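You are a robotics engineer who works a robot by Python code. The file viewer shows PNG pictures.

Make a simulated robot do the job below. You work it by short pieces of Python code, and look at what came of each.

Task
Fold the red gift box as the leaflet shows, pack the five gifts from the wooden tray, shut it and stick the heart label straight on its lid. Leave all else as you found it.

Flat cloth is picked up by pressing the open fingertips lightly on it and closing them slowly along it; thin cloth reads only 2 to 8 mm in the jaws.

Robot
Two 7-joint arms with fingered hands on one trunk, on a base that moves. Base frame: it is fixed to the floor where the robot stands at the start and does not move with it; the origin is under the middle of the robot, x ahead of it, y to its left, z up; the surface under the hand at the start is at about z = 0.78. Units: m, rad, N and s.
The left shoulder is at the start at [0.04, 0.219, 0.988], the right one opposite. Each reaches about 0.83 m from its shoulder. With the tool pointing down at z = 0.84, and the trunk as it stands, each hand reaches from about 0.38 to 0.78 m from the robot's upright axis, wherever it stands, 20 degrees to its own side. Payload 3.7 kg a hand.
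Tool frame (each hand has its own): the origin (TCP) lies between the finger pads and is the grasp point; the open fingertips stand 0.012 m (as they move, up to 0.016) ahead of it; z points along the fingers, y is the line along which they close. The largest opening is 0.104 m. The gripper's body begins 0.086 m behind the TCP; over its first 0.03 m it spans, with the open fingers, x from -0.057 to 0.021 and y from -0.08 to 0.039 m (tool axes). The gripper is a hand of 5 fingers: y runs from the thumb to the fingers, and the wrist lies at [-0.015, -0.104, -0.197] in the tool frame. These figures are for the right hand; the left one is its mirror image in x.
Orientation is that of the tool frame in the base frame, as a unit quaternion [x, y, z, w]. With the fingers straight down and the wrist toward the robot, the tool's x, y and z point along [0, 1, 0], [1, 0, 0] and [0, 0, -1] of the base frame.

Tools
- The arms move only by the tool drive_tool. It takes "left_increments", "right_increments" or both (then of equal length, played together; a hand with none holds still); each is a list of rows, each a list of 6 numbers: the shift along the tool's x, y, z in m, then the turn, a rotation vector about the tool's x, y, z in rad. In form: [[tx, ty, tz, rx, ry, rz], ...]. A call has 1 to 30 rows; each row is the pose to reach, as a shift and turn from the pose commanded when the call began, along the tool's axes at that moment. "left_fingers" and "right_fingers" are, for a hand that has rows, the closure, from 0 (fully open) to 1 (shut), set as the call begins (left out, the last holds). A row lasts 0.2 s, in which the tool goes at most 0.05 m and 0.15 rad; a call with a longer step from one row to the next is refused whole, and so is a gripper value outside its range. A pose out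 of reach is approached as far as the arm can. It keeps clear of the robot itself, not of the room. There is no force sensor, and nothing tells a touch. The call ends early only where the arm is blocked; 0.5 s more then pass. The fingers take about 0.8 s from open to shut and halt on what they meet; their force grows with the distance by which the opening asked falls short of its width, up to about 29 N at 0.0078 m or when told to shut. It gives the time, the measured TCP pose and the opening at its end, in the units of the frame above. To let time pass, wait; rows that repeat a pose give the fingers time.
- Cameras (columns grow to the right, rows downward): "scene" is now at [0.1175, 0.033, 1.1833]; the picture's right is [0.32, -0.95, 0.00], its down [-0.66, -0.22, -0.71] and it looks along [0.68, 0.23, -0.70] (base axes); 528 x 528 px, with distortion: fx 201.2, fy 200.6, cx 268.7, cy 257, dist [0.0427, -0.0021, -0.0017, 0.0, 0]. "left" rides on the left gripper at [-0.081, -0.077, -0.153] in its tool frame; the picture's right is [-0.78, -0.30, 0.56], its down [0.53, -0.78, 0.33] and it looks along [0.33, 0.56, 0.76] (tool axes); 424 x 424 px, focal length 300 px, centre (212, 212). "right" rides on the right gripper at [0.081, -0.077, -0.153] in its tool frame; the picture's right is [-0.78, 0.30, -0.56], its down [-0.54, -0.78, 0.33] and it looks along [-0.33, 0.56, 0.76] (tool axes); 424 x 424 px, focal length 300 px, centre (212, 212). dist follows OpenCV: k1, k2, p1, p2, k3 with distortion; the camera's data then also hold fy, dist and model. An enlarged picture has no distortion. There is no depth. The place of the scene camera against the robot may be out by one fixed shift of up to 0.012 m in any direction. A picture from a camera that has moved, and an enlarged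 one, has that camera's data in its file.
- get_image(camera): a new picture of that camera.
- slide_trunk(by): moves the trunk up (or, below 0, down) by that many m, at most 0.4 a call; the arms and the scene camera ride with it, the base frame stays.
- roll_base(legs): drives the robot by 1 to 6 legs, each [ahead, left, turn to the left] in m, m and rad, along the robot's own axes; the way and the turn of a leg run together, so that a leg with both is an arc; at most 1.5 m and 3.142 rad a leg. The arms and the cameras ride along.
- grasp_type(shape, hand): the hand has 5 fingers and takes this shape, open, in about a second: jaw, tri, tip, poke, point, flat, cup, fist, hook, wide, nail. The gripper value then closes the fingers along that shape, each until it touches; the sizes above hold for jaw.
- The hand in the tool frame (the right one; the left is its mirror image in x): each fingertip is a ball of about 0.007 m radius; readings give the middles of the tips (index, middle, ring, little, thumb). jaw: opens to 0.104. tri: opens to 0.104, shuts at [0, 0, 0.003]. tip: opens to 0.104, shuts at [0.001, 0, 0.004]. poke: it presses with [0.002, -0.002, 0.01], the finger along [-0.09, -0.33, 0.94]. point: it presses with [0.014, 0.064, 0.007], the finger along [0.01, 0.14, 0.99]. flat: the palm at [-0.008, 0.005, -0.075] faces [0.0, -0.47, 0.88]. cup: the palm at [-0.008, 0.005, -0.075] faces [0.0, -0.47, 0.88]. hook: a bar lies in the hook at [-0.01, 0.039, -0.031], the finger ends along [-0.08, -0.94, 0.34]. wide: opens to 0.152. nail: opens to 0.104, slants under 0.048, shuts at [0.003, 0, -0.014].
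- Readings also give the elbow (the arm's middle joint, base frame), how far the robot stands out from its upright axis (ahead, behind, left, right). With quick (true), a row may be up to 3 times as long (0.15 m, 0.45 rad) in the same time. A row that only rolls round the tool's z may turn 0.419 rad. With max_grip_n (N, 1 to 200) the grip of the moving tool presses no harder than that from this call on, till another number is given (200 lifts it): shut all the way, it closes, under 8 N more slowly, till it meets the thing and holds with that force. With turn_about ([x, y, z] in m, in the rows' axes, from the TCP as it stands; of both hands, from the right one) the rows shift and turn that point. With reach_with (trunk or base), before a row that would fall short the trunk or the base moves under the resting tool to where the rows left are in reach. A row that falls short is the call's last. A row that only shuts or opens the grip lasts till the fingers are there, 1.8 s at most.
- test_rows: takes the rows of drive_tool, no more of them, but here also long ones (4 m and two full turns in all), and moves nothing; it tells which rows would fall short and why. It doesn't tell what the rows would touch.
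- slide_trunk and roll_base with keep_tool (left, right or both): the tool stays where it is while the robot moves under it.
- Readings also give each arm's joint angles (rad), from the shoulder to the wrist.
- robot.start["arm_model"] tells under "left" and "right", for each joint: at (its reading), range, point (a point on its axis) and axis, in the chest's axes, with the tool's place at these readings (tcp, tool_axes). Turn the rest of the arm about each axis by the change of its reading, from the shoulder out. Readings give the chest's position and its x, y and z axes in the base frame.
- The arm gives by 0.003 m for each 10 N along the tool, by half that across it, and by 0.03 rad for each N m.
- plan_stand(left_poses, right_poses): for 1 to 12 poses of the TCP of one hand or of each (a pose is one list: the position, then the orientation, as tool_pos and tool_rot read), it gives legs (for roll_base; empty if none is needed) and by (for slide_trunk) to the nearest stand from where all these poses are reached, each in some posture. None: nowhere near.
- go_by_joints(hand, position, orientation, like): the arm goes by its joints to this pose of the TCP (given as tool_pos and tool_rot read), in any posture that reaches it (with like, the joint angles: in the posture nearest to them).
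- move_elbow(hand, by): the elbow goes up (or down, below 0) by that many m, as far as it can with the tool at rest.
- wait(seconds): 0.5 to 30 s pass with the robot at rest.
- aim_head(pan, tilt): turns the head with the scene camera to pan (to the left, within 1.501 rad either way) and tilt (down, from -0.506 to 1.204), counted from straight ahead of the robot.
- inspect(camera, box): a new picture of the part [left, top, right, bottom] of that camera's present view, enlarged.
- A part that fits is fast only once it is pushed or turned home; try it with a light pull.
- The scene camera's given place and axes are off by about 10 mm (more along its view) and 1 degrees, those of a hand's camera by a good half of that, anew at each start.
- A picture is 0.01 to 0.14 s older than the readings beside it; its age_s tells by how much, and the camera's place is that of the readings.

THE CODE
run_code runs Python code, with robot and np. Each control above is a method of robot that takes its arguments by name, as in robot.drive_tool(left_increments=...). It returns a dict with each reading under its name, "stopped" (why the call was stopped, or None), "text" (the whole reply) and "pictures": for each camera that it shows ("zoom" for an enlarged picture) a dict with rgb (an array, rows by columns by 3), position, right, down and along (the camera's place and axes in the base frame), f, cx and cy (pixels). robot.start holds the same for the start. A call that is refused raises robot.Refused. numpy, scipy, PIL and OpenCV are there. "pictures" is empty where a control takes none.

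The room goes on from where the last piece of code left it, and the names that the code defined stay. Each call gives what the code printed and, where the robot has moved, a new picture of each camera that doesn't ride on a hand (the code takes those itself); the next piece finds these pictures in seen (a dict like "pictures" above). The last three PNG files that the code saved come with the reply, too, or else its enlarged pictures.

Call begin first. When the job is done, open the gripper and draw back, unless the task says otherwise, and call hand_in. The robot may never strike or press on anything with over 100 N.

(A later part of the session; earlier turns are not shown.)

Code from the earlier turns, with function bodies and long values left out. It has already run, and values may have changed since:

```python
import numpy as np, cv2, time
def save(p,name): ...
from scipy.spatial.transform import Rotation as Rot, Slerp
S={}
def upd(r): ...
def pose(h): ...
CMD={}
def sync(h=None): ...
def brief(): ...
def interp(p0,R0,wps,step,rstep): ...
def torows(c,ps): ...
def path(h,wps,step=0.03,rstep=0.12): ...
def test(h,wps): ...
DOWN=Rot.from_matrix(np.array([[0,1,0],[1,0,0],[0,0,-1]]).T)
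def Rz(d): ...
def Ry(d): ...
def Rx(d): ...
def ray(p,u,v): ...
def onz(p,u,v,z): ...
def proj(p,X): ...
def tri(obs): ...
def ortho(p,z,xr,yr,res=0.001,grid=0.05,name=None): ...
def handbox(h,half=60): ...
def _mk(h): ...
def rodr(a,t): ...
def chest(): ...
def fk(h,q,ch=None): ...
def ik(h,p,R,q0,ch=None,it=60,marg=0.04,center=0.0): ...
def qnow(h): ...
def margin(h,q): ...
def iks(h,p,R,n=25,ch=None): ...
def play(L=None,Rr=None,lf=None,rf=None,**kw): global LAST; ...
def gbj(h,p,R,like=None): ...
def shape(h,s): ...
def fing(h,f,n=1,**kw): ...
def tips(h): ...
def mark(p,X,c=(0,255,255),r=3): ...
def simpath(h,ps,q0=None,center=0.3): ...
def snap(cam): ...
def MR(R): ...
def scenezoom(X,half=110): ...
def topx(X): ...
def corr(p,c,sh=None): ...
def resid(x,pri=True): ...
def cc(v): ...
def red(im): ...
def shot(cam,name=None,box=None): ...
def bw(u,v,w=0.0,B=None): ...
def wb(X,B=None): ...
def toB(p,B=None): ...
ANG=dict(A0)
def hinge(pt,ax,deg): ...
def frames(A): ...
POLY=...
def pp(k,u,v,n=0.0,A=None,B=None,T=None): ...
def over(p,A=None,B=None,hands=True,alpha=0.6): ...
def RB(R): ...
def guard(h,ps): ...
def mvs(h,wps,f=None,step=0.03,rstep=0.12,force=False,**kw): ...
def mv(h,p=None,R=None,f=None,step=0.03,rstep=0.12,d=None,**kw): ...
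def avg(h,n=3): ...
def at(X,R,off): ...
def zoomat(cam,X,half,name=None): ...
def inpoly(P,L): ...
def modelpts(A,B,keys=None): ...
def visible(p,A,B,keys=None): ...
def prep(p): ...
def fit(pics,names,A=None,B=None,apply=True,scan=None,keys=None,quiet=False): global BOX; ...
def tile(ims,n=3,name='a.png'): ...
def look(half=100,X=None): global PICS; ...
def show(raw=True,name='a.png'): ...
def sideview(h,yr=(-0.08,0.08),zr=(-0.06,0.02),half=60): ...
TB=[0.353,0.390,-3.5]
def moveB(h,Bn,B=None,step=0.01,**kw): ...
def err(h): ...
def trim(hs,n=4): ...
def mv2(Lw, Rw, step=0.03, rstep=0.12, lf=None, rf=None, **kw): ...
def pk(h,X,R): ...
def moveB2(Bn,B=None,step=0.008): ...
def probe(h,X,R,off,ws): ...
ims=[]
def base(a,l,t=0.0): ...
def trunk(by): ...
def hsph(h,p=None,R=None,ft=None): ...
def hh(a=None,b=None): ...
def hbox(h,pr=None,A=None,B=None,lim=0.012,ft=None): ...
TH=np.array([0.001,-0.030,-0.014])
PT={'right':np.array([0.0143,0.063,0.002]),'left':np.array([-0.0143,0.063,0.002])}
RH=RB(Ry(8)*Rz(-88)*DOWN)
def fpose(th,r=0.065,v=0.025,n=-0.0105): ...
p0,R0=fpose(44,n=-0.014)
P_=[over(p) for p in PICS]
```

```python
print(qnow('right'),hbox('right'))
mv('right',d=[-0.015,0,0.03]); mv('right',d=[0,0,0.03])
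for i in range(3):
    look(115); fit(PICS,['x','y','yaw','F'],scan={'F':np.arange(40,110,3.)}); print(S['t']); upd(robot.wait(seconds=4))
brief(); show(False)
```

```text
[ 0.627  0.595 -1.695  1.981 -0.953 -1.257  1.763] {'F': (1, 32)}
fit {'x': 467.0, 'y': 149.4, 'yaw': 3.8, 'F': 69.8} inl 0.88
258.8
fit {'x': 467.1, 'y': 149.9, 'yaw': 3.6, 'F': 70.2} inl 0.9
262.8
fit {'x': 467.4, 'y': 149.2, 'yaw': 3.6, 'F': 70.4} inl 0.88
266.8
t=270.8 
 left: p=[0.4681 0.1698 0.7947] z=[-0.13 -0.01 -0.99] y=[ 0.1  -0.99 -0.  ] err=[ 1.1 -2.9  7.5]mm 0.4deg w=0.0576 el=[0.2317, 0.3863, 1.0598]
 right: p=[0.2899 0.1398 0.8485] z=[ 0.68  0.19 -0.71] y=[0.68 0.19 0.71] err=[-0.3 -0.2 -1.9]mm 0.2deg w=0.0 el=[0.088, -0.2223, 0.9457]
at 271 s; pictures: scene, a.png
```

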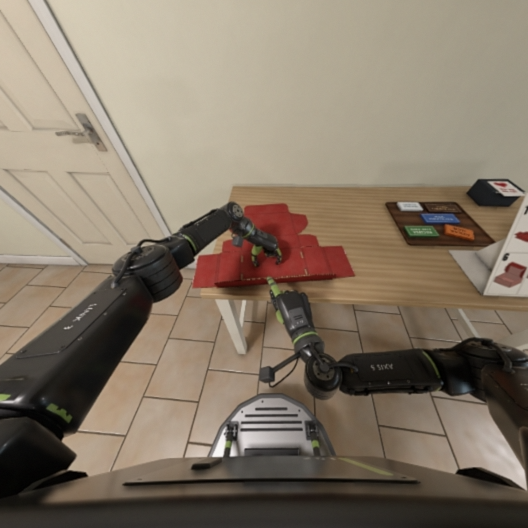

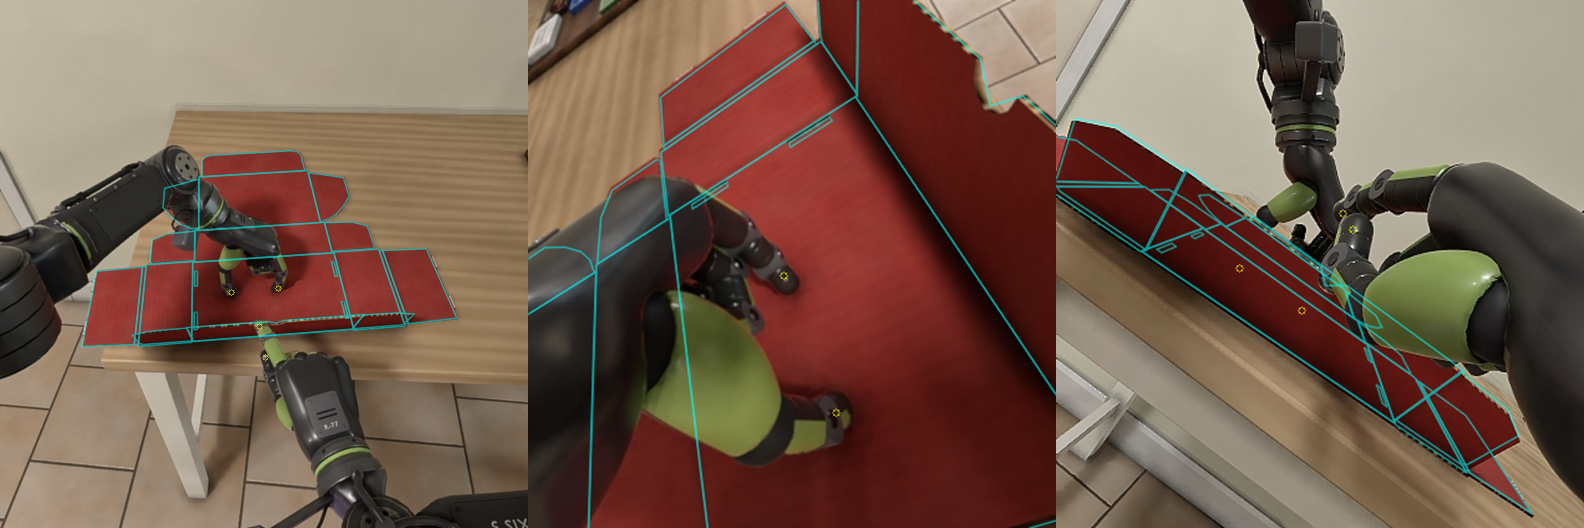

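```python
def fpose(th,r=0.057,v=0.025,n=-0.0105):
    A=dict(ANG,F=th); R=RB(Rz(12)*Ry(-45+25*np.clip(th-70,0,70)/70)*DOWN); return at(pp('F',-0.0785-r,v,n,A),R,PT['right']),R
for th in(70,95,120,135,145): print(th,hh(None,fpose(th)),hbox('left',None,dict(ANG,F=th)),hbox('right',fpose(th),dict(ANG,F=th)))
mvs('right',[fpose(70,n=-0.025),fpose(70,n=-0.013)],step=0.02)
mvs('right',[fpose(t) for t in range(76,145,8)]+[fpose(145)],step=0.01)
ANG['F']=135; look(115); fit(PICS,['x','y','yaw','F'],scan={'F':np.arange(110,150,3.)}); brief(); P_=[over(p) for p in PICS]; print(S['right_fingertips'][0])
upd(robot.wait(seconds=8))
look(115); fit(PICS,['x','y','yaw','F'])
mvs('right',[fpose(t,r=0.052) for t in range(135,69,-10)]+[fpose(70,n=-0.025)],step=0.02)
look(115); fit(PICS,['x','y','yaw','F'],scan={'F':np.arange(60,110,3.)}); brief(); tile([over(p) for p in PICS]+P_)
```

```text
70 0.097 {'base': (-7, 24), 'table': (-4, 24)} {'F': (1, 32)}
95 0.074 {'base': (-7, 24), 'table': (-4, 24)} {'F': (1, 32)}
120 0.052 {'base': (-7, 24), 'table': (-4, 24)} {'F': (1, 32)}
135 0.041 {'base': (-7, 24), 'table': (-4, 24)} {'F': (1, 32)}
145 0.037 {'base': (-7, 24), 'F': (10, 19), 'table': (-4, 24)} {'F': (1, 32)}
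fit {'x': 466.2, 'y': 149.5, 'yaw': 3.7, 'F': 136.4} inl 0.85
t=274.8 
 left: p=[0.4677 0.1703 0.7952] z=[-0.14 -0.01 -0.99] y=[ 0.1  -0.99 -0.01] err=[ 0.7 -2.4  8. ]mm 0.2deg w=0.0578 el=[0.2339, 0.3816, 1.0576]
 right: p=[0.3721 0.1417 0.8059] z=[ 0.34  0.1  -0.93] y=[0.9  0.26 0.36] err=[-2.1 -0.1  1.8]mm 1.0deg w=0.0 el=[0.151, -0.2013, 0.9909]
[0.0138, 0.0625, 0.0012]
fit {'x': 466.4, 'y': 149.8, 'yaw': 3.7, 'F': 137.8} inl 0.84
fit {'x': 466.6, 'y': 149.9, 'yaw': 3.5, 'F': 109.4} inl 0.88
t=285.0 
 left: p=[0.4676 0.1711 0.7941] z=[-0.14 -0.01 -0.99] y=[ 0.1  -0.99  0.  ] err=[ 0.6 -1.6  6.9]mm 0.5deg w=0.0543 el=[0.2329, 0.3848, 1.0573]
 right: p=[0.304  0.1422 0.7843] z=[ 0.68  0.19 -0.7 ] y=[0.68 0.19 0.71] err=[ 0.8  1.6 -0.1]mm 0.2deg w=0.0 el=[0.0813, -0.2115, 0.9323]
at 285 s; pictures: scene, a.png
```

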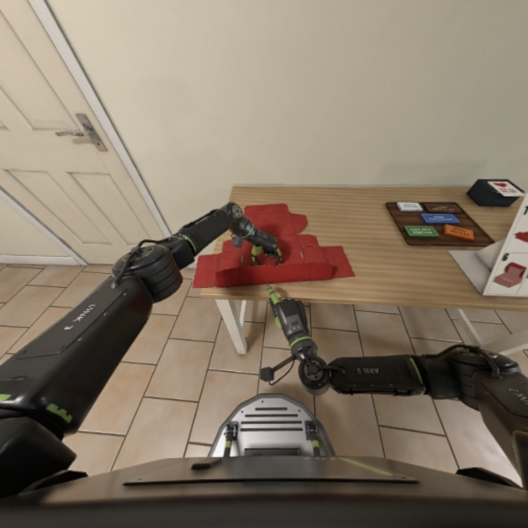

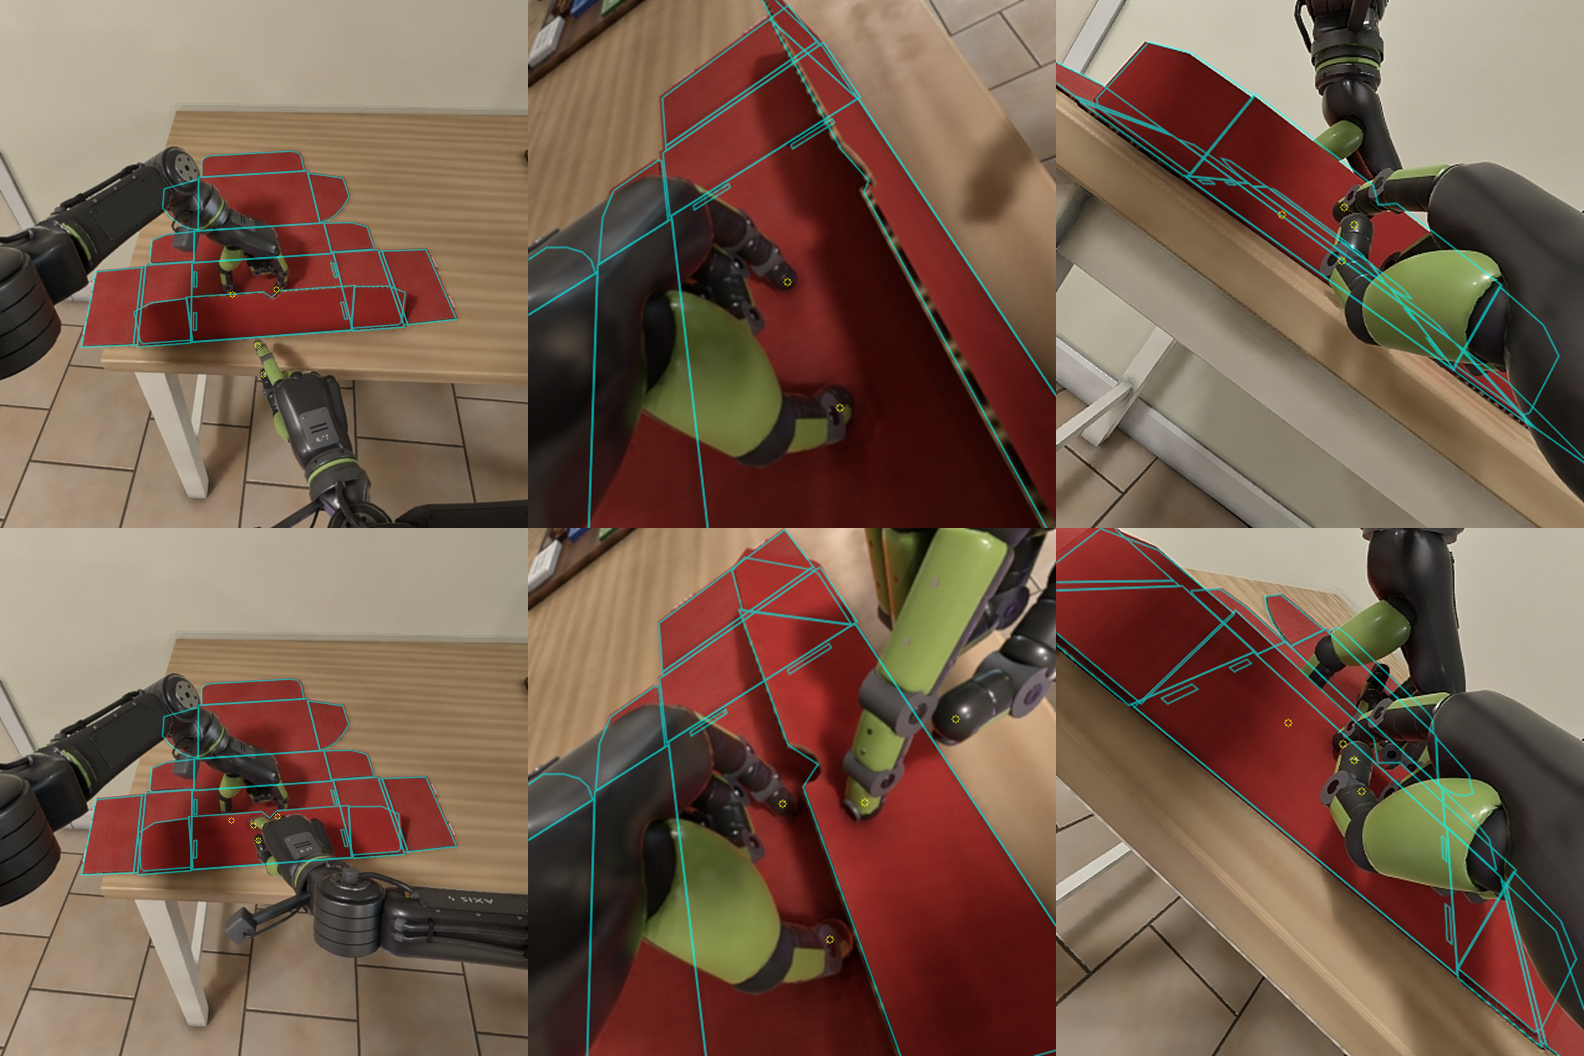

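```python
mv('right',d=[0,0,0.12]); mv('left',d=[0,0,0.012])
cam=shot('scene')['position']; P=np.array([0.30,0.09,1.20]); xd=(cam-P-[0,-0.04,0.04]); xd/=np.linalg.norm(xd)
zd=np.array([0,0.6,-0.8]); zd-=xd*(zd@xd); zd/=np.linalg.norm(zd); Rv=Rot.from_matrix(np.c_[xd,np.cross(zd,xd),zd])
mv('right',P,Rv); upd(robot.aim_head(pan=-0.4,tilt=0.35))
ims=[]; FT={}
for s,f in[('point',None),('poke',None),('flat',None),('jaw',0),('jaw',1),('tip',1)]:
    if S['right_shape']!=s: shape('right',s)
    if f is not None: fing('right',f,2)
    FT[s,f]=np.array(S['right_fingertips']); ims.append(sideview('right',(-0.10,0.11),(-0.17,0.02),95))
tile(ims,3)
```

```text
Traceback (most recent call last):
  File "code53", line 5, in <module>
    mv('right',P,Rv); upd(robot.aim_head(pan=-0.4,tilt=0.35))
    ~~^^^^^^^^^^^^^^
  File "code27", line 56, in mv
    return mvs(h,[(p,R)],f,step,rstep,**kw)
  File "code27", line 52, in mvs
    if not force: guard(h,ps)
                  ~~~~~^^^^^^
  File "code27", line 48, in guard
    if not ok: raise RuntimeError(f'guard: {h} row {m}/{len(ps)} unreachable q={q.round(2)}')
               ^^^^^^^^^^^^^^^^^^^^^^^^^^^^^^^^^^^^^^^^^^^^^^^^^^^^^^^^^^^^^^^^^^^^^^^^^^^^^^
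RuntimeError: guard: right row 2/10 unreachable q=[ 0.99  0.9  -1.35  2.47 -0.04 -0.97  1.35]
at 288 s; pictures: scene
```

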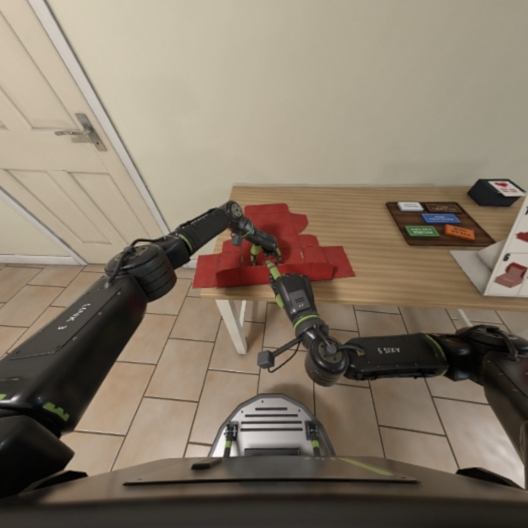

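```python
cam=shot('scene')['position']; P=np.array([0.33,0.07,1.20]); xd=(cam-P-[0,-0.04,0.04]); xd/=np.linalg.norm(xd)
zd=np.array([0,0.6,-0.8]); zd-=xd*(zd@xd); zd/=np.linalg.norm(zd); Rv=Rot.from_matrix(np.c_[xd,np.cross(zd,xd),zd])
mvs('right',[([0.35,0.04,0.98],Rz(55)*Ry(-40)*DOWN),(P,Rv)]); upd(robot.aim_head(pan=-0.4,tilt=0.35))
ims=[]; FT={}
for s,f in[('point',None),('poke',None),('flat',None),('jaw',0),('jaw',1),('tip',1)]:
    if S['right_shape']!=s: shape('right',s)
    if f is not None: fing('right',f,2)
    FT[s,f]=np.array(S['right_fingertips']); ims.append(sideview('right',(-0.10,0.11),(-0.17,0.02),85))
tile(ims,3)
```

```text
at 306 s; pictures: scene, a.png
```

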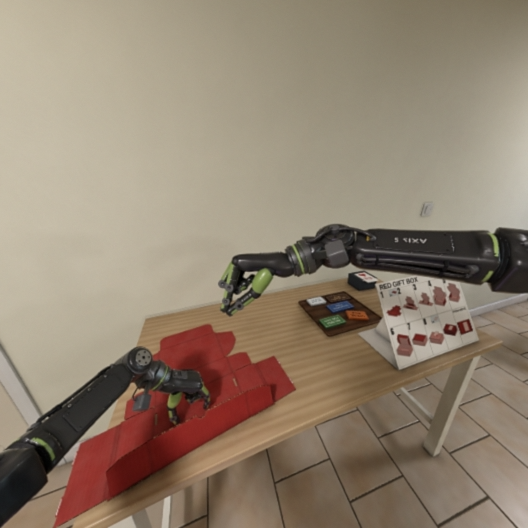

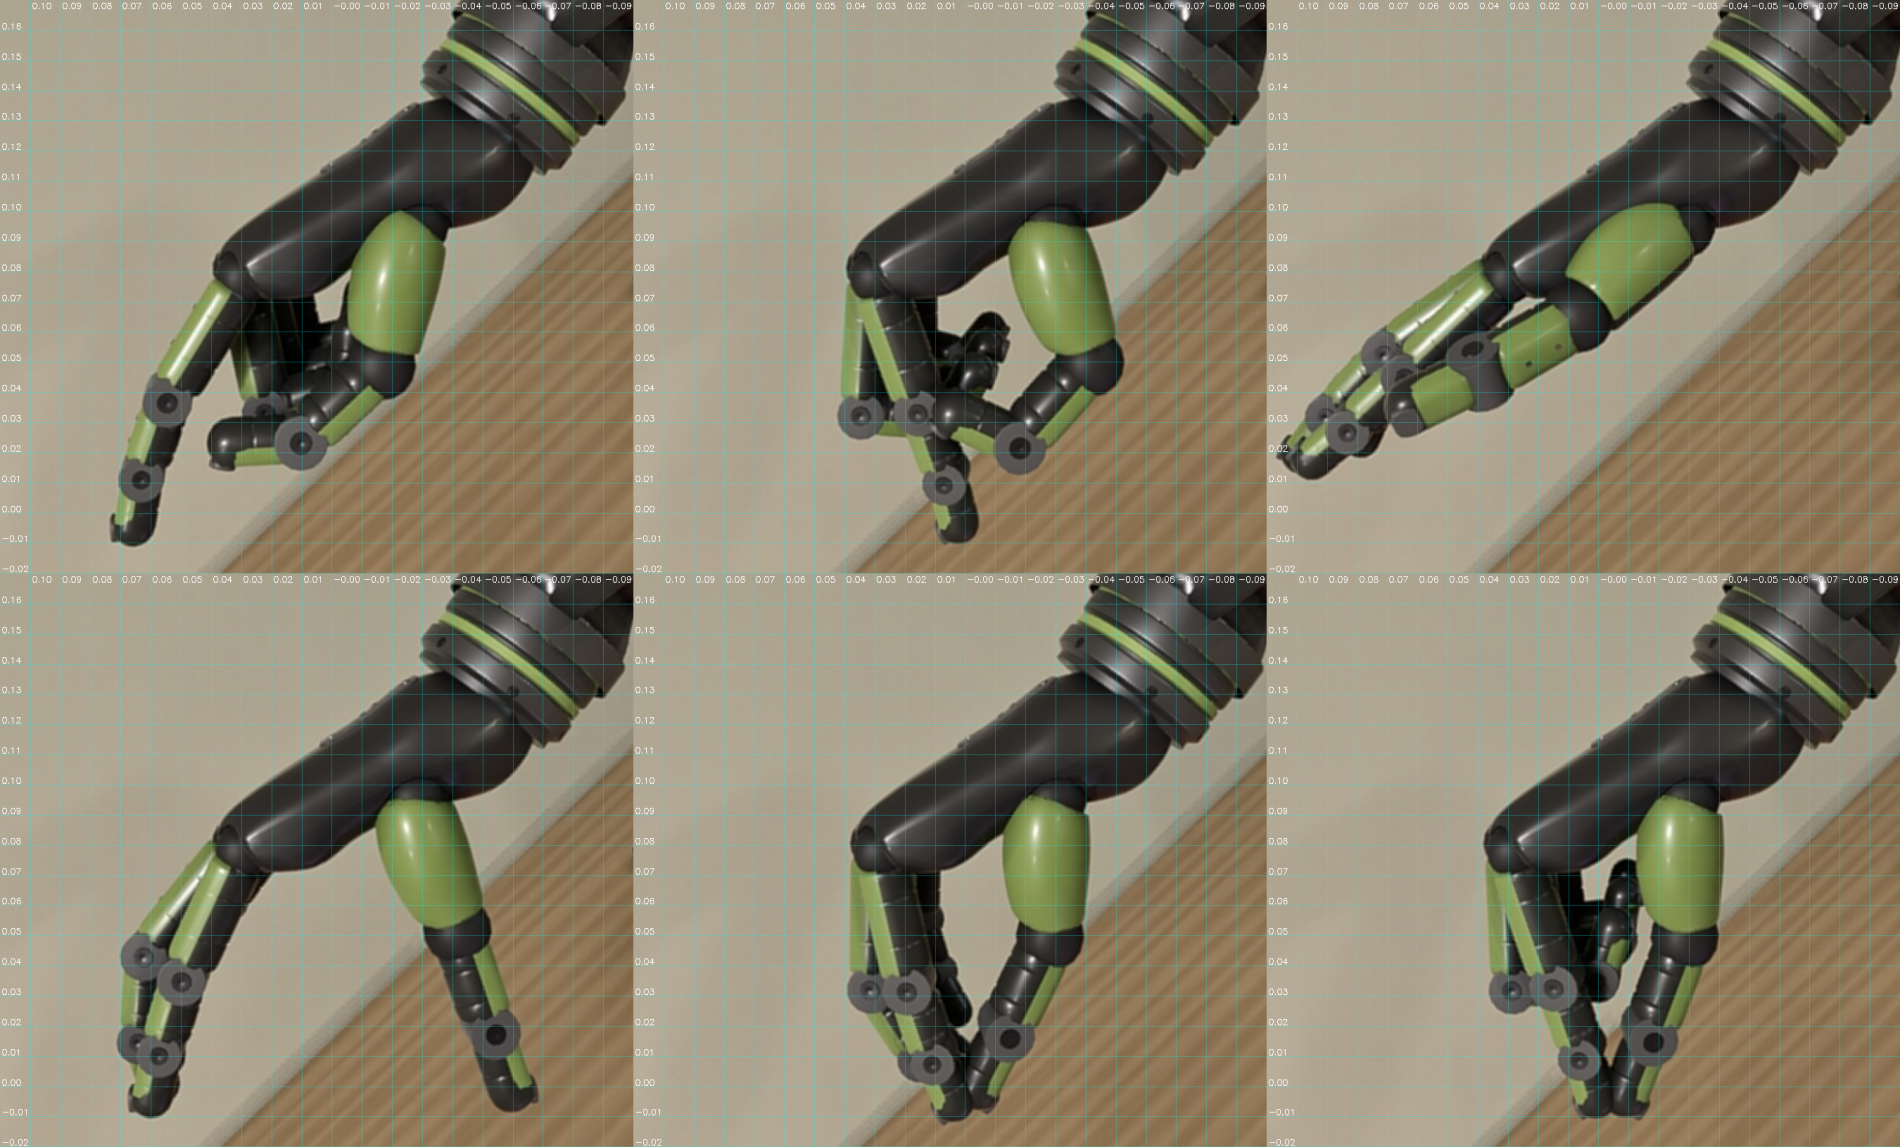

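```python
def chains(s,f=0.0):
    cur=lambda x,k=0:[(x*0.9,.034-k,-.08),(x,.033-k,-.031-k),(x,.004-k,-.031-k),(x,-.006-k*.5,-.05-k*1.5)]
    C=[cur(-.011),cur(-.027,.003),cur(-.04,.007)]; m=lambda a,b:np.array(a)*(1-f)+np.array(b)*f; IM=(.004,.034,-.081); TBs=(0,-.03,-.097)
    if s=='point': return [[IM,(.009,.055,-.037),(.012,.063,-.011),(.0143,.064,.002)]]+C,[TBs,(.009,-.017,-.048),(.015,.01,-.024),(.018,.033,-.027)]
    if s=='poke': return [[IM,(.003,.016,-.034),(.002,.007,-.009),(.002,.001,.003)]]+C,[TBs,(.003,-.041,-.049),(.006,-.018,-.022),(.008,0,-.037)]
    if s=='nail': return [[IM,(.003,.058,-.043),(.002,.047,-.02),(.0015,.03,-.014)]]+C,[TBs,(0,-.044,-.054),(0,-.053,-.022),(.001,-.03,-.014)]
    if s=='flat': return [[IM,(.008,.066,-.047),(.01,.085,-.03),(.011,.095,-.022)],[(-.011,.036,-.08),(-.011,.072,-.046),(-.011,.091,-.024),(-.011,.1,-.013)],[(-.027,.032,-.082),(-.03,.064,-.047),(-.031,.081,-.027),(-.032,.089,-.016)],[(-.042,.025,-.085),(-.049,.05,-.053),(-.053,.061,-.037),(-.055,.067,-.028)]],[TBs,(.03,.0,-.07),(.038,.035,-.055),(.043,.055,-.047)]
    th=[TBs,m((0,-.042,-.05),(0,-.028,-.05)),m((0,-.054,-.018),(0,-.015,-.016)),m((0,-.06,.002),(0,-.008,.003))]
    if s=='tip': return [[IM,m((.002,.05,-.035),(.002,.016,-.033)),m((0,.056,-.01),(0,.008,-.008)),m((0,.058,.003),(0,.005,.004))]]+C,th
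    if s=='jaw': return [[IM,m((.005,.05,-.035),(.005,.02,-.032)),m((.006,.057,-.01),(.006,.011,-.007)),m((.006,.059,.003),(.006,.007,.004))],
        [(-.011,.036,-.08),m((-.011,.064,-.042),(-.011,.033,-.03)),m((-.011,.066,-.013),(-.011,.015,-.008)),m((-.011,.059,.004),(-.011,.007,.004))],
        [(-.027,.032,-.082),m((-.028,.058,-.043),(-.027,.027,-.033)),m((-.028,.062,-.016),(-.027,.014,-.011)),m((-.028,.06,0),(-.027,.008,0))],
        [(-.042,.025,-.085),m((-.043,.046,-.052),(-.042,.02,-.045)),m((-.043,.054,-.031),(-.042,.013,-.025)),m((-.043,.057,-.019),(-.042,.01,-.012))]],th
_SC={}
def sph(s,f=0.0):
    if (s,f) in _SC: return _SC[s,f]
    F,T=chains(s,f); L=[];N=[]
    def add(n,c,r): L.append((*c,r)); N.append(n)
    add('wrist',(-.015,-.104,-.197),.052); add('flange',(-.015,-.068,-.149),.037); add('cam',(.085,-.083,-.162),.028); add('arm',(.055,-.085,-.165),.01); add('arm',(.03,-.083,-.165),.01)
    for y,z,r in((.022,-.086,.014),(0.004,-.095,.015),(-.018,-.107,.016),(-.045,-.117,.02)):
        for x in(0.003,-0.016,-0.036): add('palm',(x,y,z),r)
    for nm,c in zip(['idx','mid','ring','lit','th'],F+[T]):
        c=np.array(c,float)
        for j in range(3):
            for t in(0,.33,.66): add(nm+str(j),c[j]+(c[j+1]-c[j])*t,(.015 if j==0 and t>0 else .011 if t==0 and j<2 else .008) if nm=='th' else .0072)
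        add(nm+'T',c[3],.007)
    _SC[s,f]=(np.array(L),N); return _SC[s,f]
HS={'left':('tip',0.45),'right':('tip',1.0)}
def hsph(h,p=None,R=None,ft=None):
    if p is None: p,R=CMD[h]
    L,N=sph(*(ft or HS[h])); return p+R.apply(L[:,:3]*[1 if h=='right' else -1,1,1]),L[:,3]
def pdist(C,r,T,B=None,keys=None):
    Cb=wb(C,B); out={}
    for k in (keys or POLY):
        Ti=np.linalg.inv(T[k]); X=Cb@Ti[:3,:3].T+Ti[:3,3]; a=np.array(POLY[k]); e=np.roll(a,-1,0)-a
        D=X[:,None,:2]-a[None]; t=np.clip((D*e).sum(2)/(e*e).sum(1),0,1); d2=np.linalg.norm(D-t[...,None]*e,axis=2).min(1)
        d2[inpoly(X[:,:2],a)]=0; out[k]=np.hypot(d2,np.maximum(np.abs(X[:,2]-0.0013)-0.0015,0))-r
    Ct=wb(C,TB); out['table']=np.linalg.norm(np.c_[np.maximum(-Ct[:,0],0),np.maximum(Ct[:,1],0),np.maximum(np.abs(Ct[:,2]+0.015)-0.015,0)],axis=1)-r
    return out
def hbox(h,pr=None,A=None,B=None,lim=0.008,ft=None):
    C,r=hsph(h,*(pr or CMD[h]),ft=ft); N=sph(*(ft or HS[h]))[1]
    return {k:(round(float(d.min())*1000),N[int(d.argmin())]) for k,d in pdist(C,r,frames(A or ANG),B).items() if d.min()<lim}
def hh(a=None,b=None,fa=None,fb=None):
    A,ra=hsph('left',*(a or CMD['left']),ft=fa); B,rb=hsph('right',*(b or CMD['right']),ft=fb)
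    return round(float((np.linalg.norm(A[:,None]-B[None],axis=2)-ra[:,None]-rb[None]).min()),3)
_shape0=shape
def shape(h,s,f=None):
    if S[h+'_shape']!=s or f is None: upd(robot.grasp_type(shape=s,hand=h))
    if f is not None: fing(h,f,2)
    HS[h]=(s,f or 0.0)
def tipoff(h,s,f=0.0,n='idxT'):
    L,N=sph(s,f); return L[N.index(n),:3]*[1 if h=='right' else -1,1,1]
def stand(x,y,hd,z): return np.array([x,y,z]),Rz(hd).as_matrix()
def seqik(h,ps,ch,q0=None):
    q=np.array(q0 if q0 is not None else ([1.0,.6,-1.2,1.5,1.2,-1.0,0.]) ); mm=9; Q=[]
    for i,(p,R) in enumerate(ps):
        q,e,Ps=ik(h,p,R,q,ch,it=70 if i==0 else 25,center=0.5)
        if e>2e-3: return -e,Q
        mm=min(mm,margin(h,q)); Q.append((q,Ps[3]))
    return mm,Q
t=bw(0.13,-0.083,0,B=TB); B2=[t[0],t[1],-3.5]; A2=dict(ANG,F=100)
def axes(z,y):
    z=np.array(z,float); z/=np.linalg.norm(z); y=np.array(y,float); y-=z*(y@z); y/=np.linalg.norm(y); return Rot.from_matrix(np.c_[np.cross(y,z),y,z])
# left flat hand: fingers toward -v, palm toward the wall; roll lags the wall
def bpose(th,pitch=25,lag=0,r=0.052,v=0.098,B=None):
    B=B or B2; a=np.radians(th+lag); n=np.array([-np.sin(a),0,np.cos(a)]); d=np.array([0,-1,0.]); pt=np.radians(pitch)
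    fd=d*np.cos(pt)+n*np.sin(pt); pn=n*np.cos(pt)-d*np.sin(pt)
    R=Rz(B[2])*axes(0.6*fd+0.8*pn,0.8*fd-0.6*pn)
    return at(pp('B',0.0785+r,v,-0.0105,dict(A2,B=th),B),R,tipoff('left','flat',0,'midT')),R
for th in(0,30,60,90,120): print(th,hbox('left',bpose(th,12),dict(A2,B=th),B2,ft=('flat',0.0)))
hold=(bw(-0.03,-0.03,0.012,B2),Rz(10)*Ry(3)*DOWN)
for st in[(0.0,0.45,-15,1.0),(0.05,0.5,-25,1.0),(0.05,0.55,-35,1.0),(0.08,0.6,-40,1.05),(0.1,0.65,-45,1.05),(0.1,0.55,-30,1.05),(0.1,0.55,-30,0.95)]:
    ch=stand(*st); m,Q=seqik('left',[bpose(t,12) for t in range(120,-1,-15)],ch); m2,Q2=seqik('right',[hold],ch)
    print(st,round(m,2),len(Q),Q[-1] if Q else '',round(m2,2),Q2[0] if Q2 else '')
```

```text
0 {'B': (-1, 'ringT'), 'lid': (7, 'idxT'), 'wL': (8, 'idxT'), 'eBL': (0, 'litT'), 'sL': (3, 'litT')}
30 {'B': (-1, 'ringT'), 'lid': (7, 'idxT'), 'wL': (8, 'idxT'), 'eBL': (0, 'litT'), 'sL': (4, 'litT')}
60 {'B': (-1, 'ringT'), 'lid': (7, 'idxT'), 'wL': (8, 'idxT'), 'eBL': (0, 'litT'), 'sL': (5, 'litT')}
90 {'B': (-1, 'ringT'), 'lid': (7, 'idxT'), 'wL': (8, 'idxT'), 'eBL': (0, 'litT'), 'sL': (5, 'litT')}
120 {'B': (-1, 'ringT'), 'lid': (7, 'idxT'), 'wL': (8, 'idxT'), 'eBL': (0, 'litT'), 'sL': (6, 'litT')}
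(0.0, 0.45, -15, 1.0) -0.01 3 (array([ 1.0652,  0.393 , -0.6016,  0.5096,  2.2454, -1.9392, -0.0952]), array([0.3817, 0.6889, 0.8716])) 0.56 (array([ 1.428 ,  0.6198, -1.4224,  1.9507,  1.0234, -1.3001,  0.9219]), array([ 0.1953, -0.0039,  0.9653]))
(0.05, 0.5, -25, 1.0) 0.26 9 (array([ 0.4208,  0.1865,  0.2866,  1.0638,  2.11  , -1.563 ,  1.5103]), array([0.3358, 0.6789, 0.7253])) 0.52 (array([ 1.3977,  0.6127, -1.39  ,  1.9886,  1.0656, -1.2676,  0.7826]), array([0.1643, 0.0207, 0.9577]))
(0.05, 0.55, -35, 1.0) 0.35 9 (array([ 0.3123,  0.1757,  0.4322,  1.2134,  2.0857, -1.4951,  1.5305]), array([0.3363, 0.6942, 0.7108])) 0.73 (array([ 1.3708,  0.4798, -1.3416,  1.7834,  1.1431, -1.2157,  0.5131]), array([0.1155, 0.0782, 0.9476]))
(0.08, 0.6, -40, 1.05) 0.4 9 (array([ 0.2268,  0.1122,  0.4475,  1.1861,  2.0837, -1.4786,  1.3717]), array([0.3464, 0.7195, 0.7488])) 0.78 (array([ 1.2157,  0.5077, -1.2884,  1.7335,  1.1062, -1.151 ,  0.3125]), array([0.0875, 0.1275, 0.9564]))
(0.1, 0.65, -45, 1.05) 0.46 9 (array([ 0.1747,  0.0562,  0.4612,  1.2787,  2.0684, -1.3927,  1.347 ]), array([0.3524, 0.7445, 0.7426])) 0.88 (array([ 1.2159,  0.4912, -1.2574,  1.6205,  1.2041, -1.1303,  0.1063]), array([0.0711, 0.1803, 0.9563]))
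(0.1, 0.55, -30, 1.05) 0.37 9 (array([ 0.2386,  0.1124,  0.2972,  1.1739,  2.1126, -1.5098,  1.385 ]), array([0.3443, 0.7092, 0.7498])) 0.46 (array([ 1.1829,  0.716 , -1.3079,  2.0487,  0.9806, -1.2094,  0.6186]), array([0.1307, 0.055 , 0.9602]))
(0.1, 0.55, -30, 0.95) 0.46 9 (array([ 0.2279,  0.1132,  0.3053,  1.5296,  2.0704, -1.3431,  1.6916]), array([0.3416, 0.7112, 0.6489])) 0.46 (array([ 1.5204,  0.7259, -1.3609,  2.056 ,  1.2673, -1.2659,  0.6567]), array([0.1423, 0.0456, 0.9423]))
at 306 s; pictures: none, as the robot has not moved
```

```python
mv('left',d=[0,0,0.1]); mv('left',[0.40,0.55,1.0],Rz(-40)*DOWN)
shape('right','jaw',0.45); upd(robot.aim_head(pan=0.1,tilt=0.85))
look(115); fit(PICS,['x','y','yaw','F'])
RG=RB(Ry(3)*DOWN); G=pp('F',-0.0785-0.056,-0.035,-0.0015)
mvs('right',[([0.36,0.04,1.02],Rz(30)*Ry(-15)*DOWN),(G+[0,0,0.07],RG)]); print(trim('right'))
print(hbox('right',(G,RG)))
mv('right',G,step=0.015); fing('right',1.0,2,max_grip_n=15); brief()
look(115); fit(PICS,['x','y','yaw','F']); show(False)
```

```text
fit {'x': 465.8, 'y': 148.8, 'yaw': 3.6, 'F': 109.7} inl 0.94
Traceback (most recent call last):
  File "code56", line 6, in <module>
    mvs('right',[([0.36,0.04,1.02],Rz(30)*Ry(-15)*DOWN),(G+[0,0,0.07],RG)]); print(trim('right'))
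    ~~~^^^^^^^^^^^^^^^^^^^^^^^^^^^^^^^^^^^^^^^^^^^^^^^^^^^^^^^^^^^^^^^^^^^^
  File "code27", line 52, in mvs
    if not force: guard(h,ps)
                  ~~~~~^^^^^^
  File "code27", line 48, in guard
    if not ok: raise RuntimeError(f'guard: {h} row {m}/{len(ps)} unreachable q={q.round(2)}')
               ^^^^^^^^^^^^^^^^^^^^^^^^^^^^^^^^^^^^^^^^^^^^^^^^^^^^^^^^^^^^^^^^^^^^^^^^^^^^^^
RuntimeError: guard: right row 3/12 unreachable q=[ 2.56  0.88 -2.53  2.07 -0.75  0.22  2.96]
at 318 s; pictures: scene, 494_zoom.png
```

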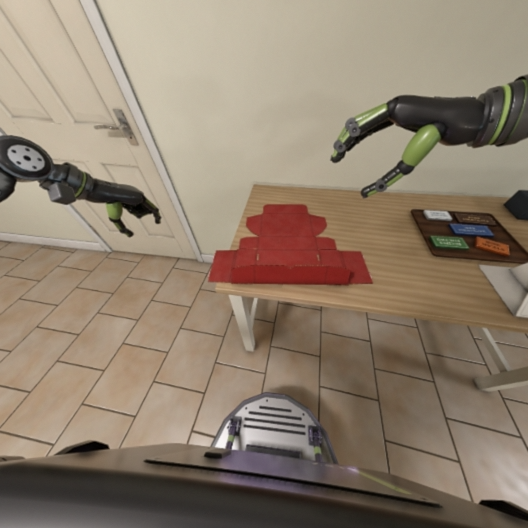

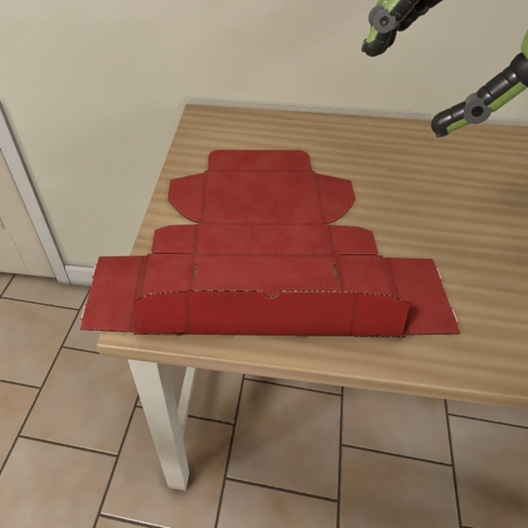

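```python
print(qnow('right'))
QN=np.array([1.0,.6,-1.2,1.6,1.0,-1.2,0.5])
def goto(h,p,R,q0=QN):
    q,e,Ps=ik(h,p,R,q0,it=100,center=0.5); assert e<2e-3,(e,q); print('goto',q.round(2),Ps[3]); gbj(h,p,R,q)
goto('right',G+[0,0,0.17],RG); print(qnow('right'))
mv('right',G+[0,0,0.07],RG); print(trim('right'))
print(hbox('right',(G,RG)))
mv('right',G,step=0.015); fing('right',1.0,2,max_grip_n=15); brief()
look(115); fit(PICS,['x','y','yaw','F']); show(False)
```

```text
[ 2.45   0.958 -2.253  1.841 -0.038  0.641  2.321]
goto [ 1.75  0.49 -1.63  1.79  1.16 -1.37  1.28] [ 0.2112 -0.1856  1.2077]
None []
[ 1.693  0.501 -1.573  1.799  1.122 -1.407  1.265]
{'right': array([-1.5,  0.7,  1. ])}
{}
t=328.5 
 left: p=[0.4003 0.5506 0.9997] z=[ 0.  0. -1.] y=[ 0.76 -0.65 -0.  ] err=[ 0.3  0.6 -0.3]mm 0.5deg w=0.0571 el=[0.044, 0.6882, 1.1628]
 right: p=[0.4069 0.1103 0.835 ] z=[-0.05 -0.   -1.  ] y=[ 1.    0.07 -0.05] err=[-0.1  0.2 -0.7]mm 0.2deg w=0.0 el=[0.2132, -0.1771, 1.1093]
fit {'x': 473.0, 'y': 148.3, 'yaw': 3.0, 'F': 100.1} inl 0.88
at 329 s; pictures: scene, a.png
```

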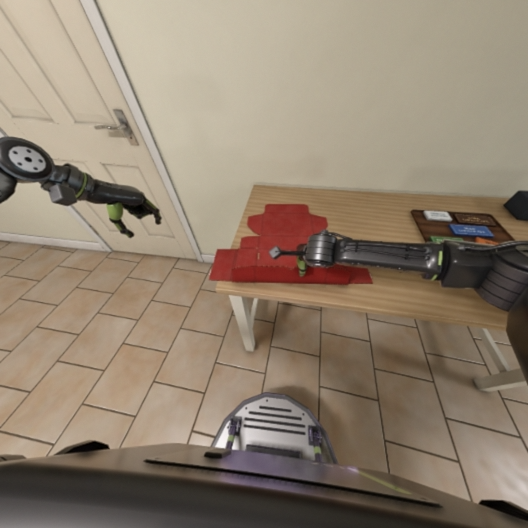

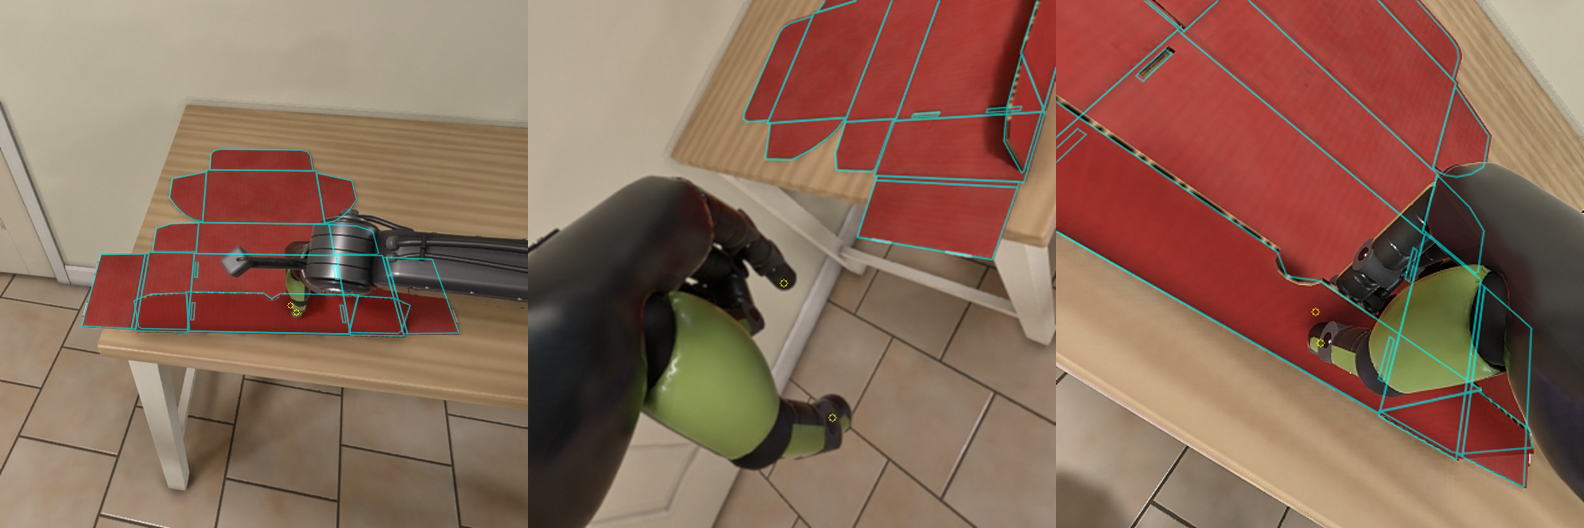

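```python
Bh=[0.473,0.287,3.0]
moveB('right',Bh,step=0.012); BOX=list(Bh)
fing('right',0.4,2,max_grip_n=200); mv('right',d=[0,0,0.09]); mv('right',[0.36,0.12,1.02],Rz(20)*Ry(-10)*DOWN)
upd(robot.aim_head(pan=0.3,tilt=0.95))
look(125); fit(PICS,['x','y','yaw','F']); p=shot('scene'); show(False)
```

```text
fit {'x': 474.5, 'y': 280.4, 'yaw': -0.8, 'F': 100.9} inl 0.94
at 338 s; pictures: scene, a.png
```

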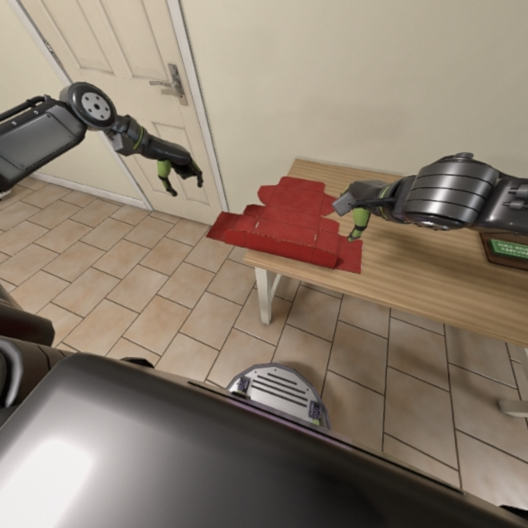

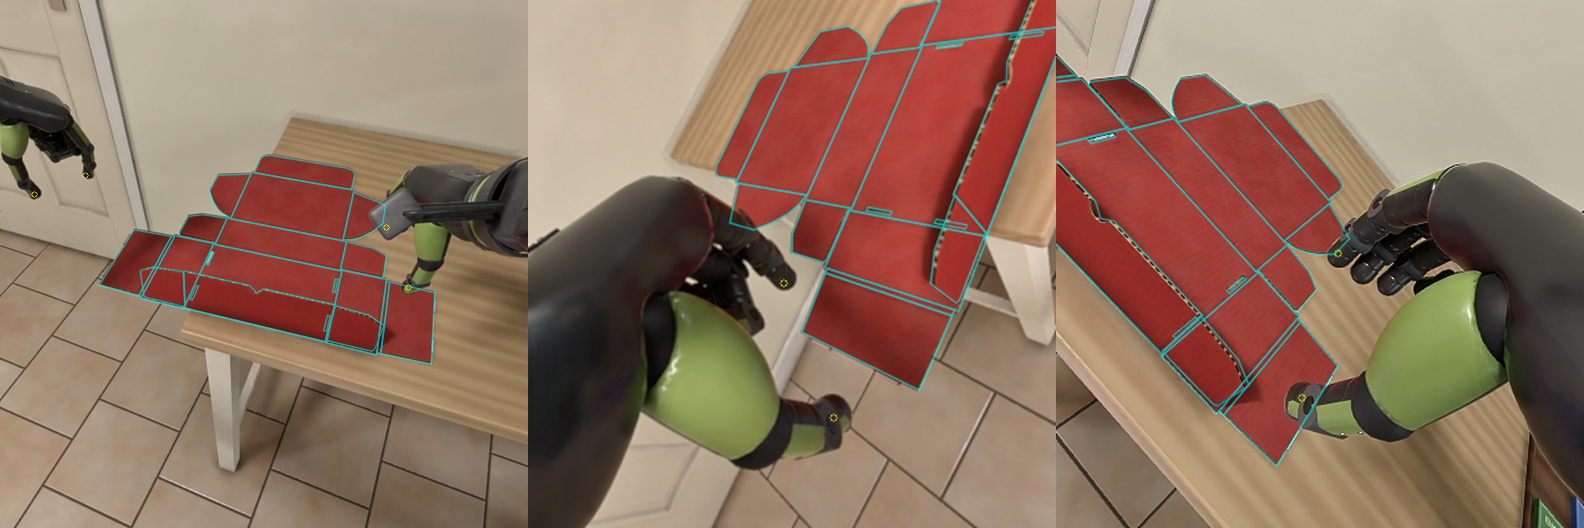

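```python
print('leg foot',onz(p,266,323,0),'base front',onz(p,283,361,0.15),onz(p,283,361,0.3))
def gostand(x,y,hd):
    X,Y,H=S['robot x, y, heading']; d=Rot.from_euler('z',-H).apply([x-X,y-Y,0]); legs=[]
    if np.hypot(*d[:2])>0.008: legs.append([float(d[0]),float(d[1]),0])
    if abs(np.radians(hd)-H)>0.015: legs.append([0,0,float(np.radians(hd)-H)])
    r=upd(robot.roll_base(legs=legs)); sync(); print('base',r['stopped'],S['robot x, y, heading'])
gostand(-0.02,0.57,-35)
upd(robot.aim_head(pan=0.1,tilt=0.95)); brief()
```

```text
leg foot [0.3875 0.3364 0.    ] base front [0.1777 0.177  0.15  ] [0.1554 0.1791 0.3   ]
base None [-0.0243, 0.5824, -0.607]
t=343.2 
 left: p=[0.6119 0.6098 1.0015] z=[ 0.  0. -1.] y=[ 0.26 -0.96 -0.  ] err=[0.3 0.2 0. ]mm 0.2deg w=0.0571 el=[0.3935, 0.9225, 1.1615]
 right: p=[0.3373 0.2723 1.0217] z=[ 0.17 -0.04 -0.98] y=[ 0.95 -0.24  0.17] err=[0.3 0.4 0. ]mm 0.1deg w=0.0637 el=[-0.0052, 0.0834, 1.1839]
at 343 s; pictures: scene
```

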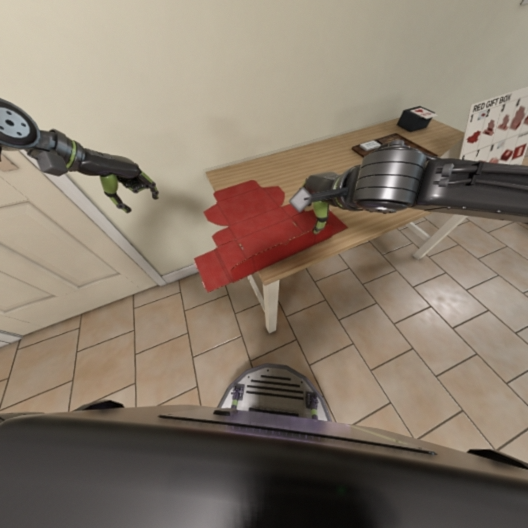

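```python
gostand(0.06,0.56,-35)
r=upd(robot.slide_trunk(by=-0.14,keep_tool='both')); sync(); print(r['stopped'],S['chest position'])
shape('left','flat'); shape('right','jaw',0.0)
look(135); fit(PICS,['x','y','yaw','F']); brief(); print(qnow('left'),qnow('right'))
A2=dict(ANG)
def bp(th,lag=0,n=0.0):
    p,R=bpose(th,12,lag,r=0.060,v=0.107-0.012*np.clip((th-15)/25,0,1),B=BOX); return p+n*(pp('B',0.1,0,1,dict(A2,B=th))-pp('B',0.1,0,0,dict(A2,B=th))),R
hold=(bw(-0.027,-0.02,0.0145),RB(Rz(3)*Ry(2)*DOWN))
for th in(0,15,30,60,90,120): print(th,hbox('left',bp(th),dict(A2,B=th)),hbox('right',hold,dict(A2,B=th)),hh(bp(th),hold))
m,Q=seqik('left',[bp(t) for t in range(120,-1,-15)],None); print(m,Q[0],Q[-1]); print(seqik('right',[hold],None))
show(False)
```

```text
base None [0.0574, 0.5629, -0.608]
None [0.063, 0.5574, 1.0188]
fit {'x': 473.7, 'y': 284.8, 'yaw': -1.0, 'F': 100.5} inl 0.93
t=353.9 
 left: p=[0.6968 0.5887 1.0016] z=[ 0.  0. -1.] y=[ 0.27 -0.96 -0.  ] err=[-1.   0.7 -0.1]mm 0.0deg w=0.0 el=[0.4919, 0.872, 1.0605]
 right: p=[0.4216 0.2503 1.0206] z=[ 0.17 -0.04 -0.98] y=[ 0.95 -0.24  0.17] err=[ 0.6 -0.9 -0.8]mm 0.0deg w=0.0974 el=[0.079, 0.0751, 1.1167]
[ 1.843  1.159 -1.342  1.368  1.861 -1.473 -0.419] [ 1.918  0.616 -1.354  1.967  1.292 -1.412  1.049]
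0 {'B': (-1, 'ringT'), 'lid': (8, 'idxT'), 'wL': (7, 'idxT'), 'eBL': (-1, 'ringT')} {'base': (-1, 'midT'), 'F': (-12, 'th0'), 'table': (1, 'midT')} 0.142
15 {'B': (-1, 'ringT'), 'lid': (8, 'idxT'), 'wL': (7, 'idxT'), 'eBL': (-1, 'ringT')} {'base': (-1, 'midT'), 'F': (-12, 'th0'), 'table': (1, 'midT')} 0.142
30 {'B': (-1, 'ringT'), 'lid': (7, 'idxT'), 'wL': (7, 'idxT'), 'eBL': (0, 'litT')} {'base': (-1, 'midT'), 'F': (-12, 'th0'), 'table': (1, 'midT')} 0.135
60 {'B': (-1, 'ringT'), 'lid': (7, 'idxT'), 'wL': (8, 'idx2'), 'eBL': (0, 'litT')} {'base': (-1, 'midT'), 'F': (-12, 'th0'), 'table': (1, 'midT')} 0.126
90 {'B': (-1, 'ringT'), 'lid': (7, 'idxT'), 'wL': (8, 'idx2'), 'eBL': (0, 'litT')} {'base': (-1, 'midT'), 'F': (-12, 'th0'), 'table': (1, 'midT')} 0.112
120 {'B': (-1, 'ringT'), 'lid': (7, 'idxT'), 'wL': (8, 'idx2'), 'eBL': (0, 'litT')} {'base': (-1, 'midT'), 'F': (-12, 'th0'), 'B': (1, 'mid1'), 'lid': (3, 'mid0'), 'table': (1, 'midT')} 0.099
0.423347774997469 (array([ 0.2837,  0.7169, -0.1137,  1.7476,  1.9861, -1.3176, -0.044 ]), array([0.4075, 0.836 , 0.7936])) (array([ 0.2571,  0.1282,  0.4232,  1.2513,  2.0776, -1.4584,  1.4722]), array([0.3266, 0.6997, 0.7206]))
(0.6448924880600573, [(array([ 1.325 ,  0.54  , -1.3495,  1.8684,  1.0173, -1.2346,  0.6898]), array([0.1127, 0.078 , 0.9552]))])
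at 354 s; pictures: scene, a.png
```

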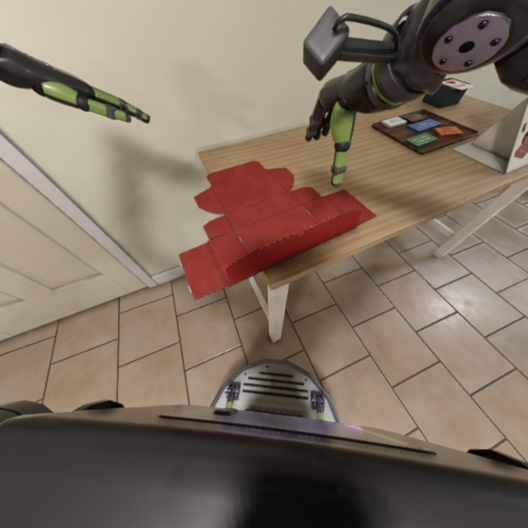

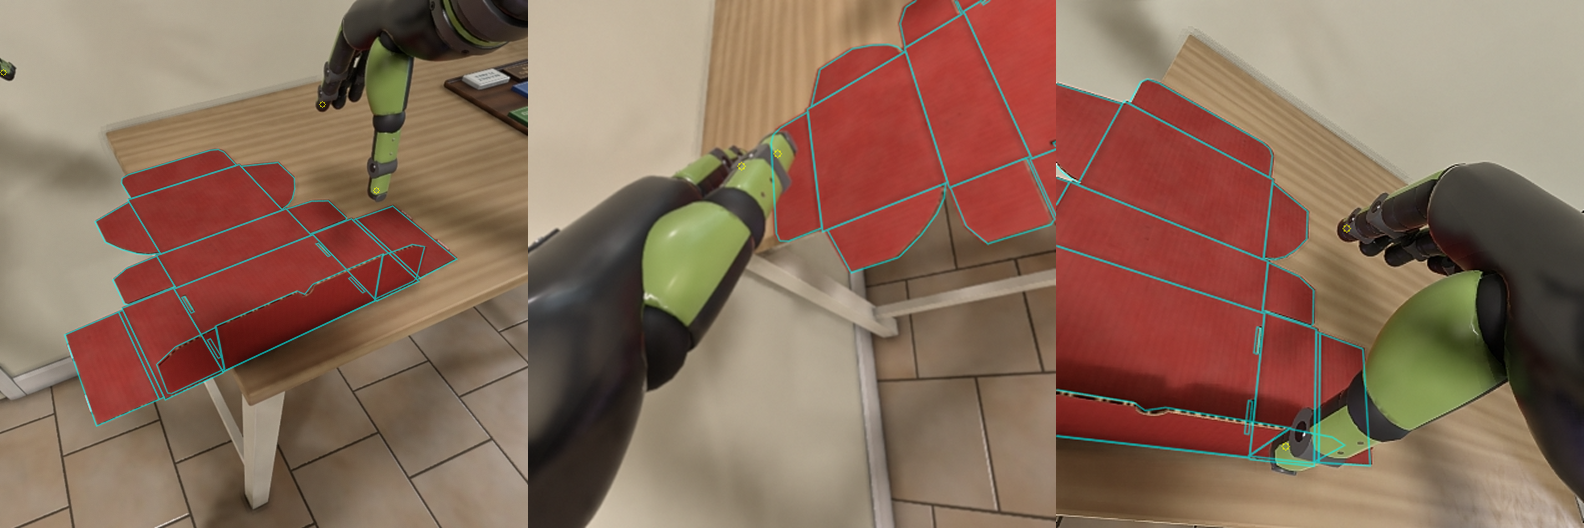

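```python
def chk(h,wps,A=None,lim=0.004,other=True):
    ps=path(h,wps,0.015,0.1); worst={}; mh=9
    for pr in ps:
        for k,v in hbox(h,pr,A,lim=lim).items():
            if k not in worst or v[0]<worst[k][0]: worst[k]=v
        mh=min(mh,hh(pr,None) if h=='left' else hh(None,pr))
    ok=simpath(h,ps); print(h,'near',worst,'hh',mh,'ik',ok[:2]); return worst
hold=(bw(-0.041,0.06,0.0145),RB(Rz(3)*Ry(2)*DOWN))
w=[(hold[0]+[-0.005,0,0.12],hold[1]),(hold[0]+[-0.005,0,0.02],hold[1])]; chk('right',w)
mvs('right',w); print(trim('right'))
mv('right',hold[0],step=0.01); print(err('right')); mv('right',d=[0,0,-0.007],step=0.004); print(err('right'),S['right_fingertips'])
off=np.array([0.02,0.14,0]); p0,R0=bp(0,n=-0.008)
w=[(bp(120)[0]+[0.05,0.16,0.10],bp(120)[1]),(bp(60)[0]+off+[0,0,0.06],bp(60)[1]),(p0+off+[0,0,0.04],R0),(p0+off,R0)]
chk('left',w)
```

```text
right near {} hh 0.259 ik (True, 0.51)
{'right': array([ 2.4, -1.2, -0.5])}
[1.  0.9 2.3]
[1.8 0.8 7.6] [[0.0058, 0.0562, 0.0026], [-0.0113, 0.058, 0.0028], [-0.0265, 0.0598, 0.0001], [-0.0431, 0.0568, -0.0191], [0.0004, -0.0594, 0.0011]]
left near {} hh 0.203 ik (True, 0.04)
at 363 s; pictures: scene
```

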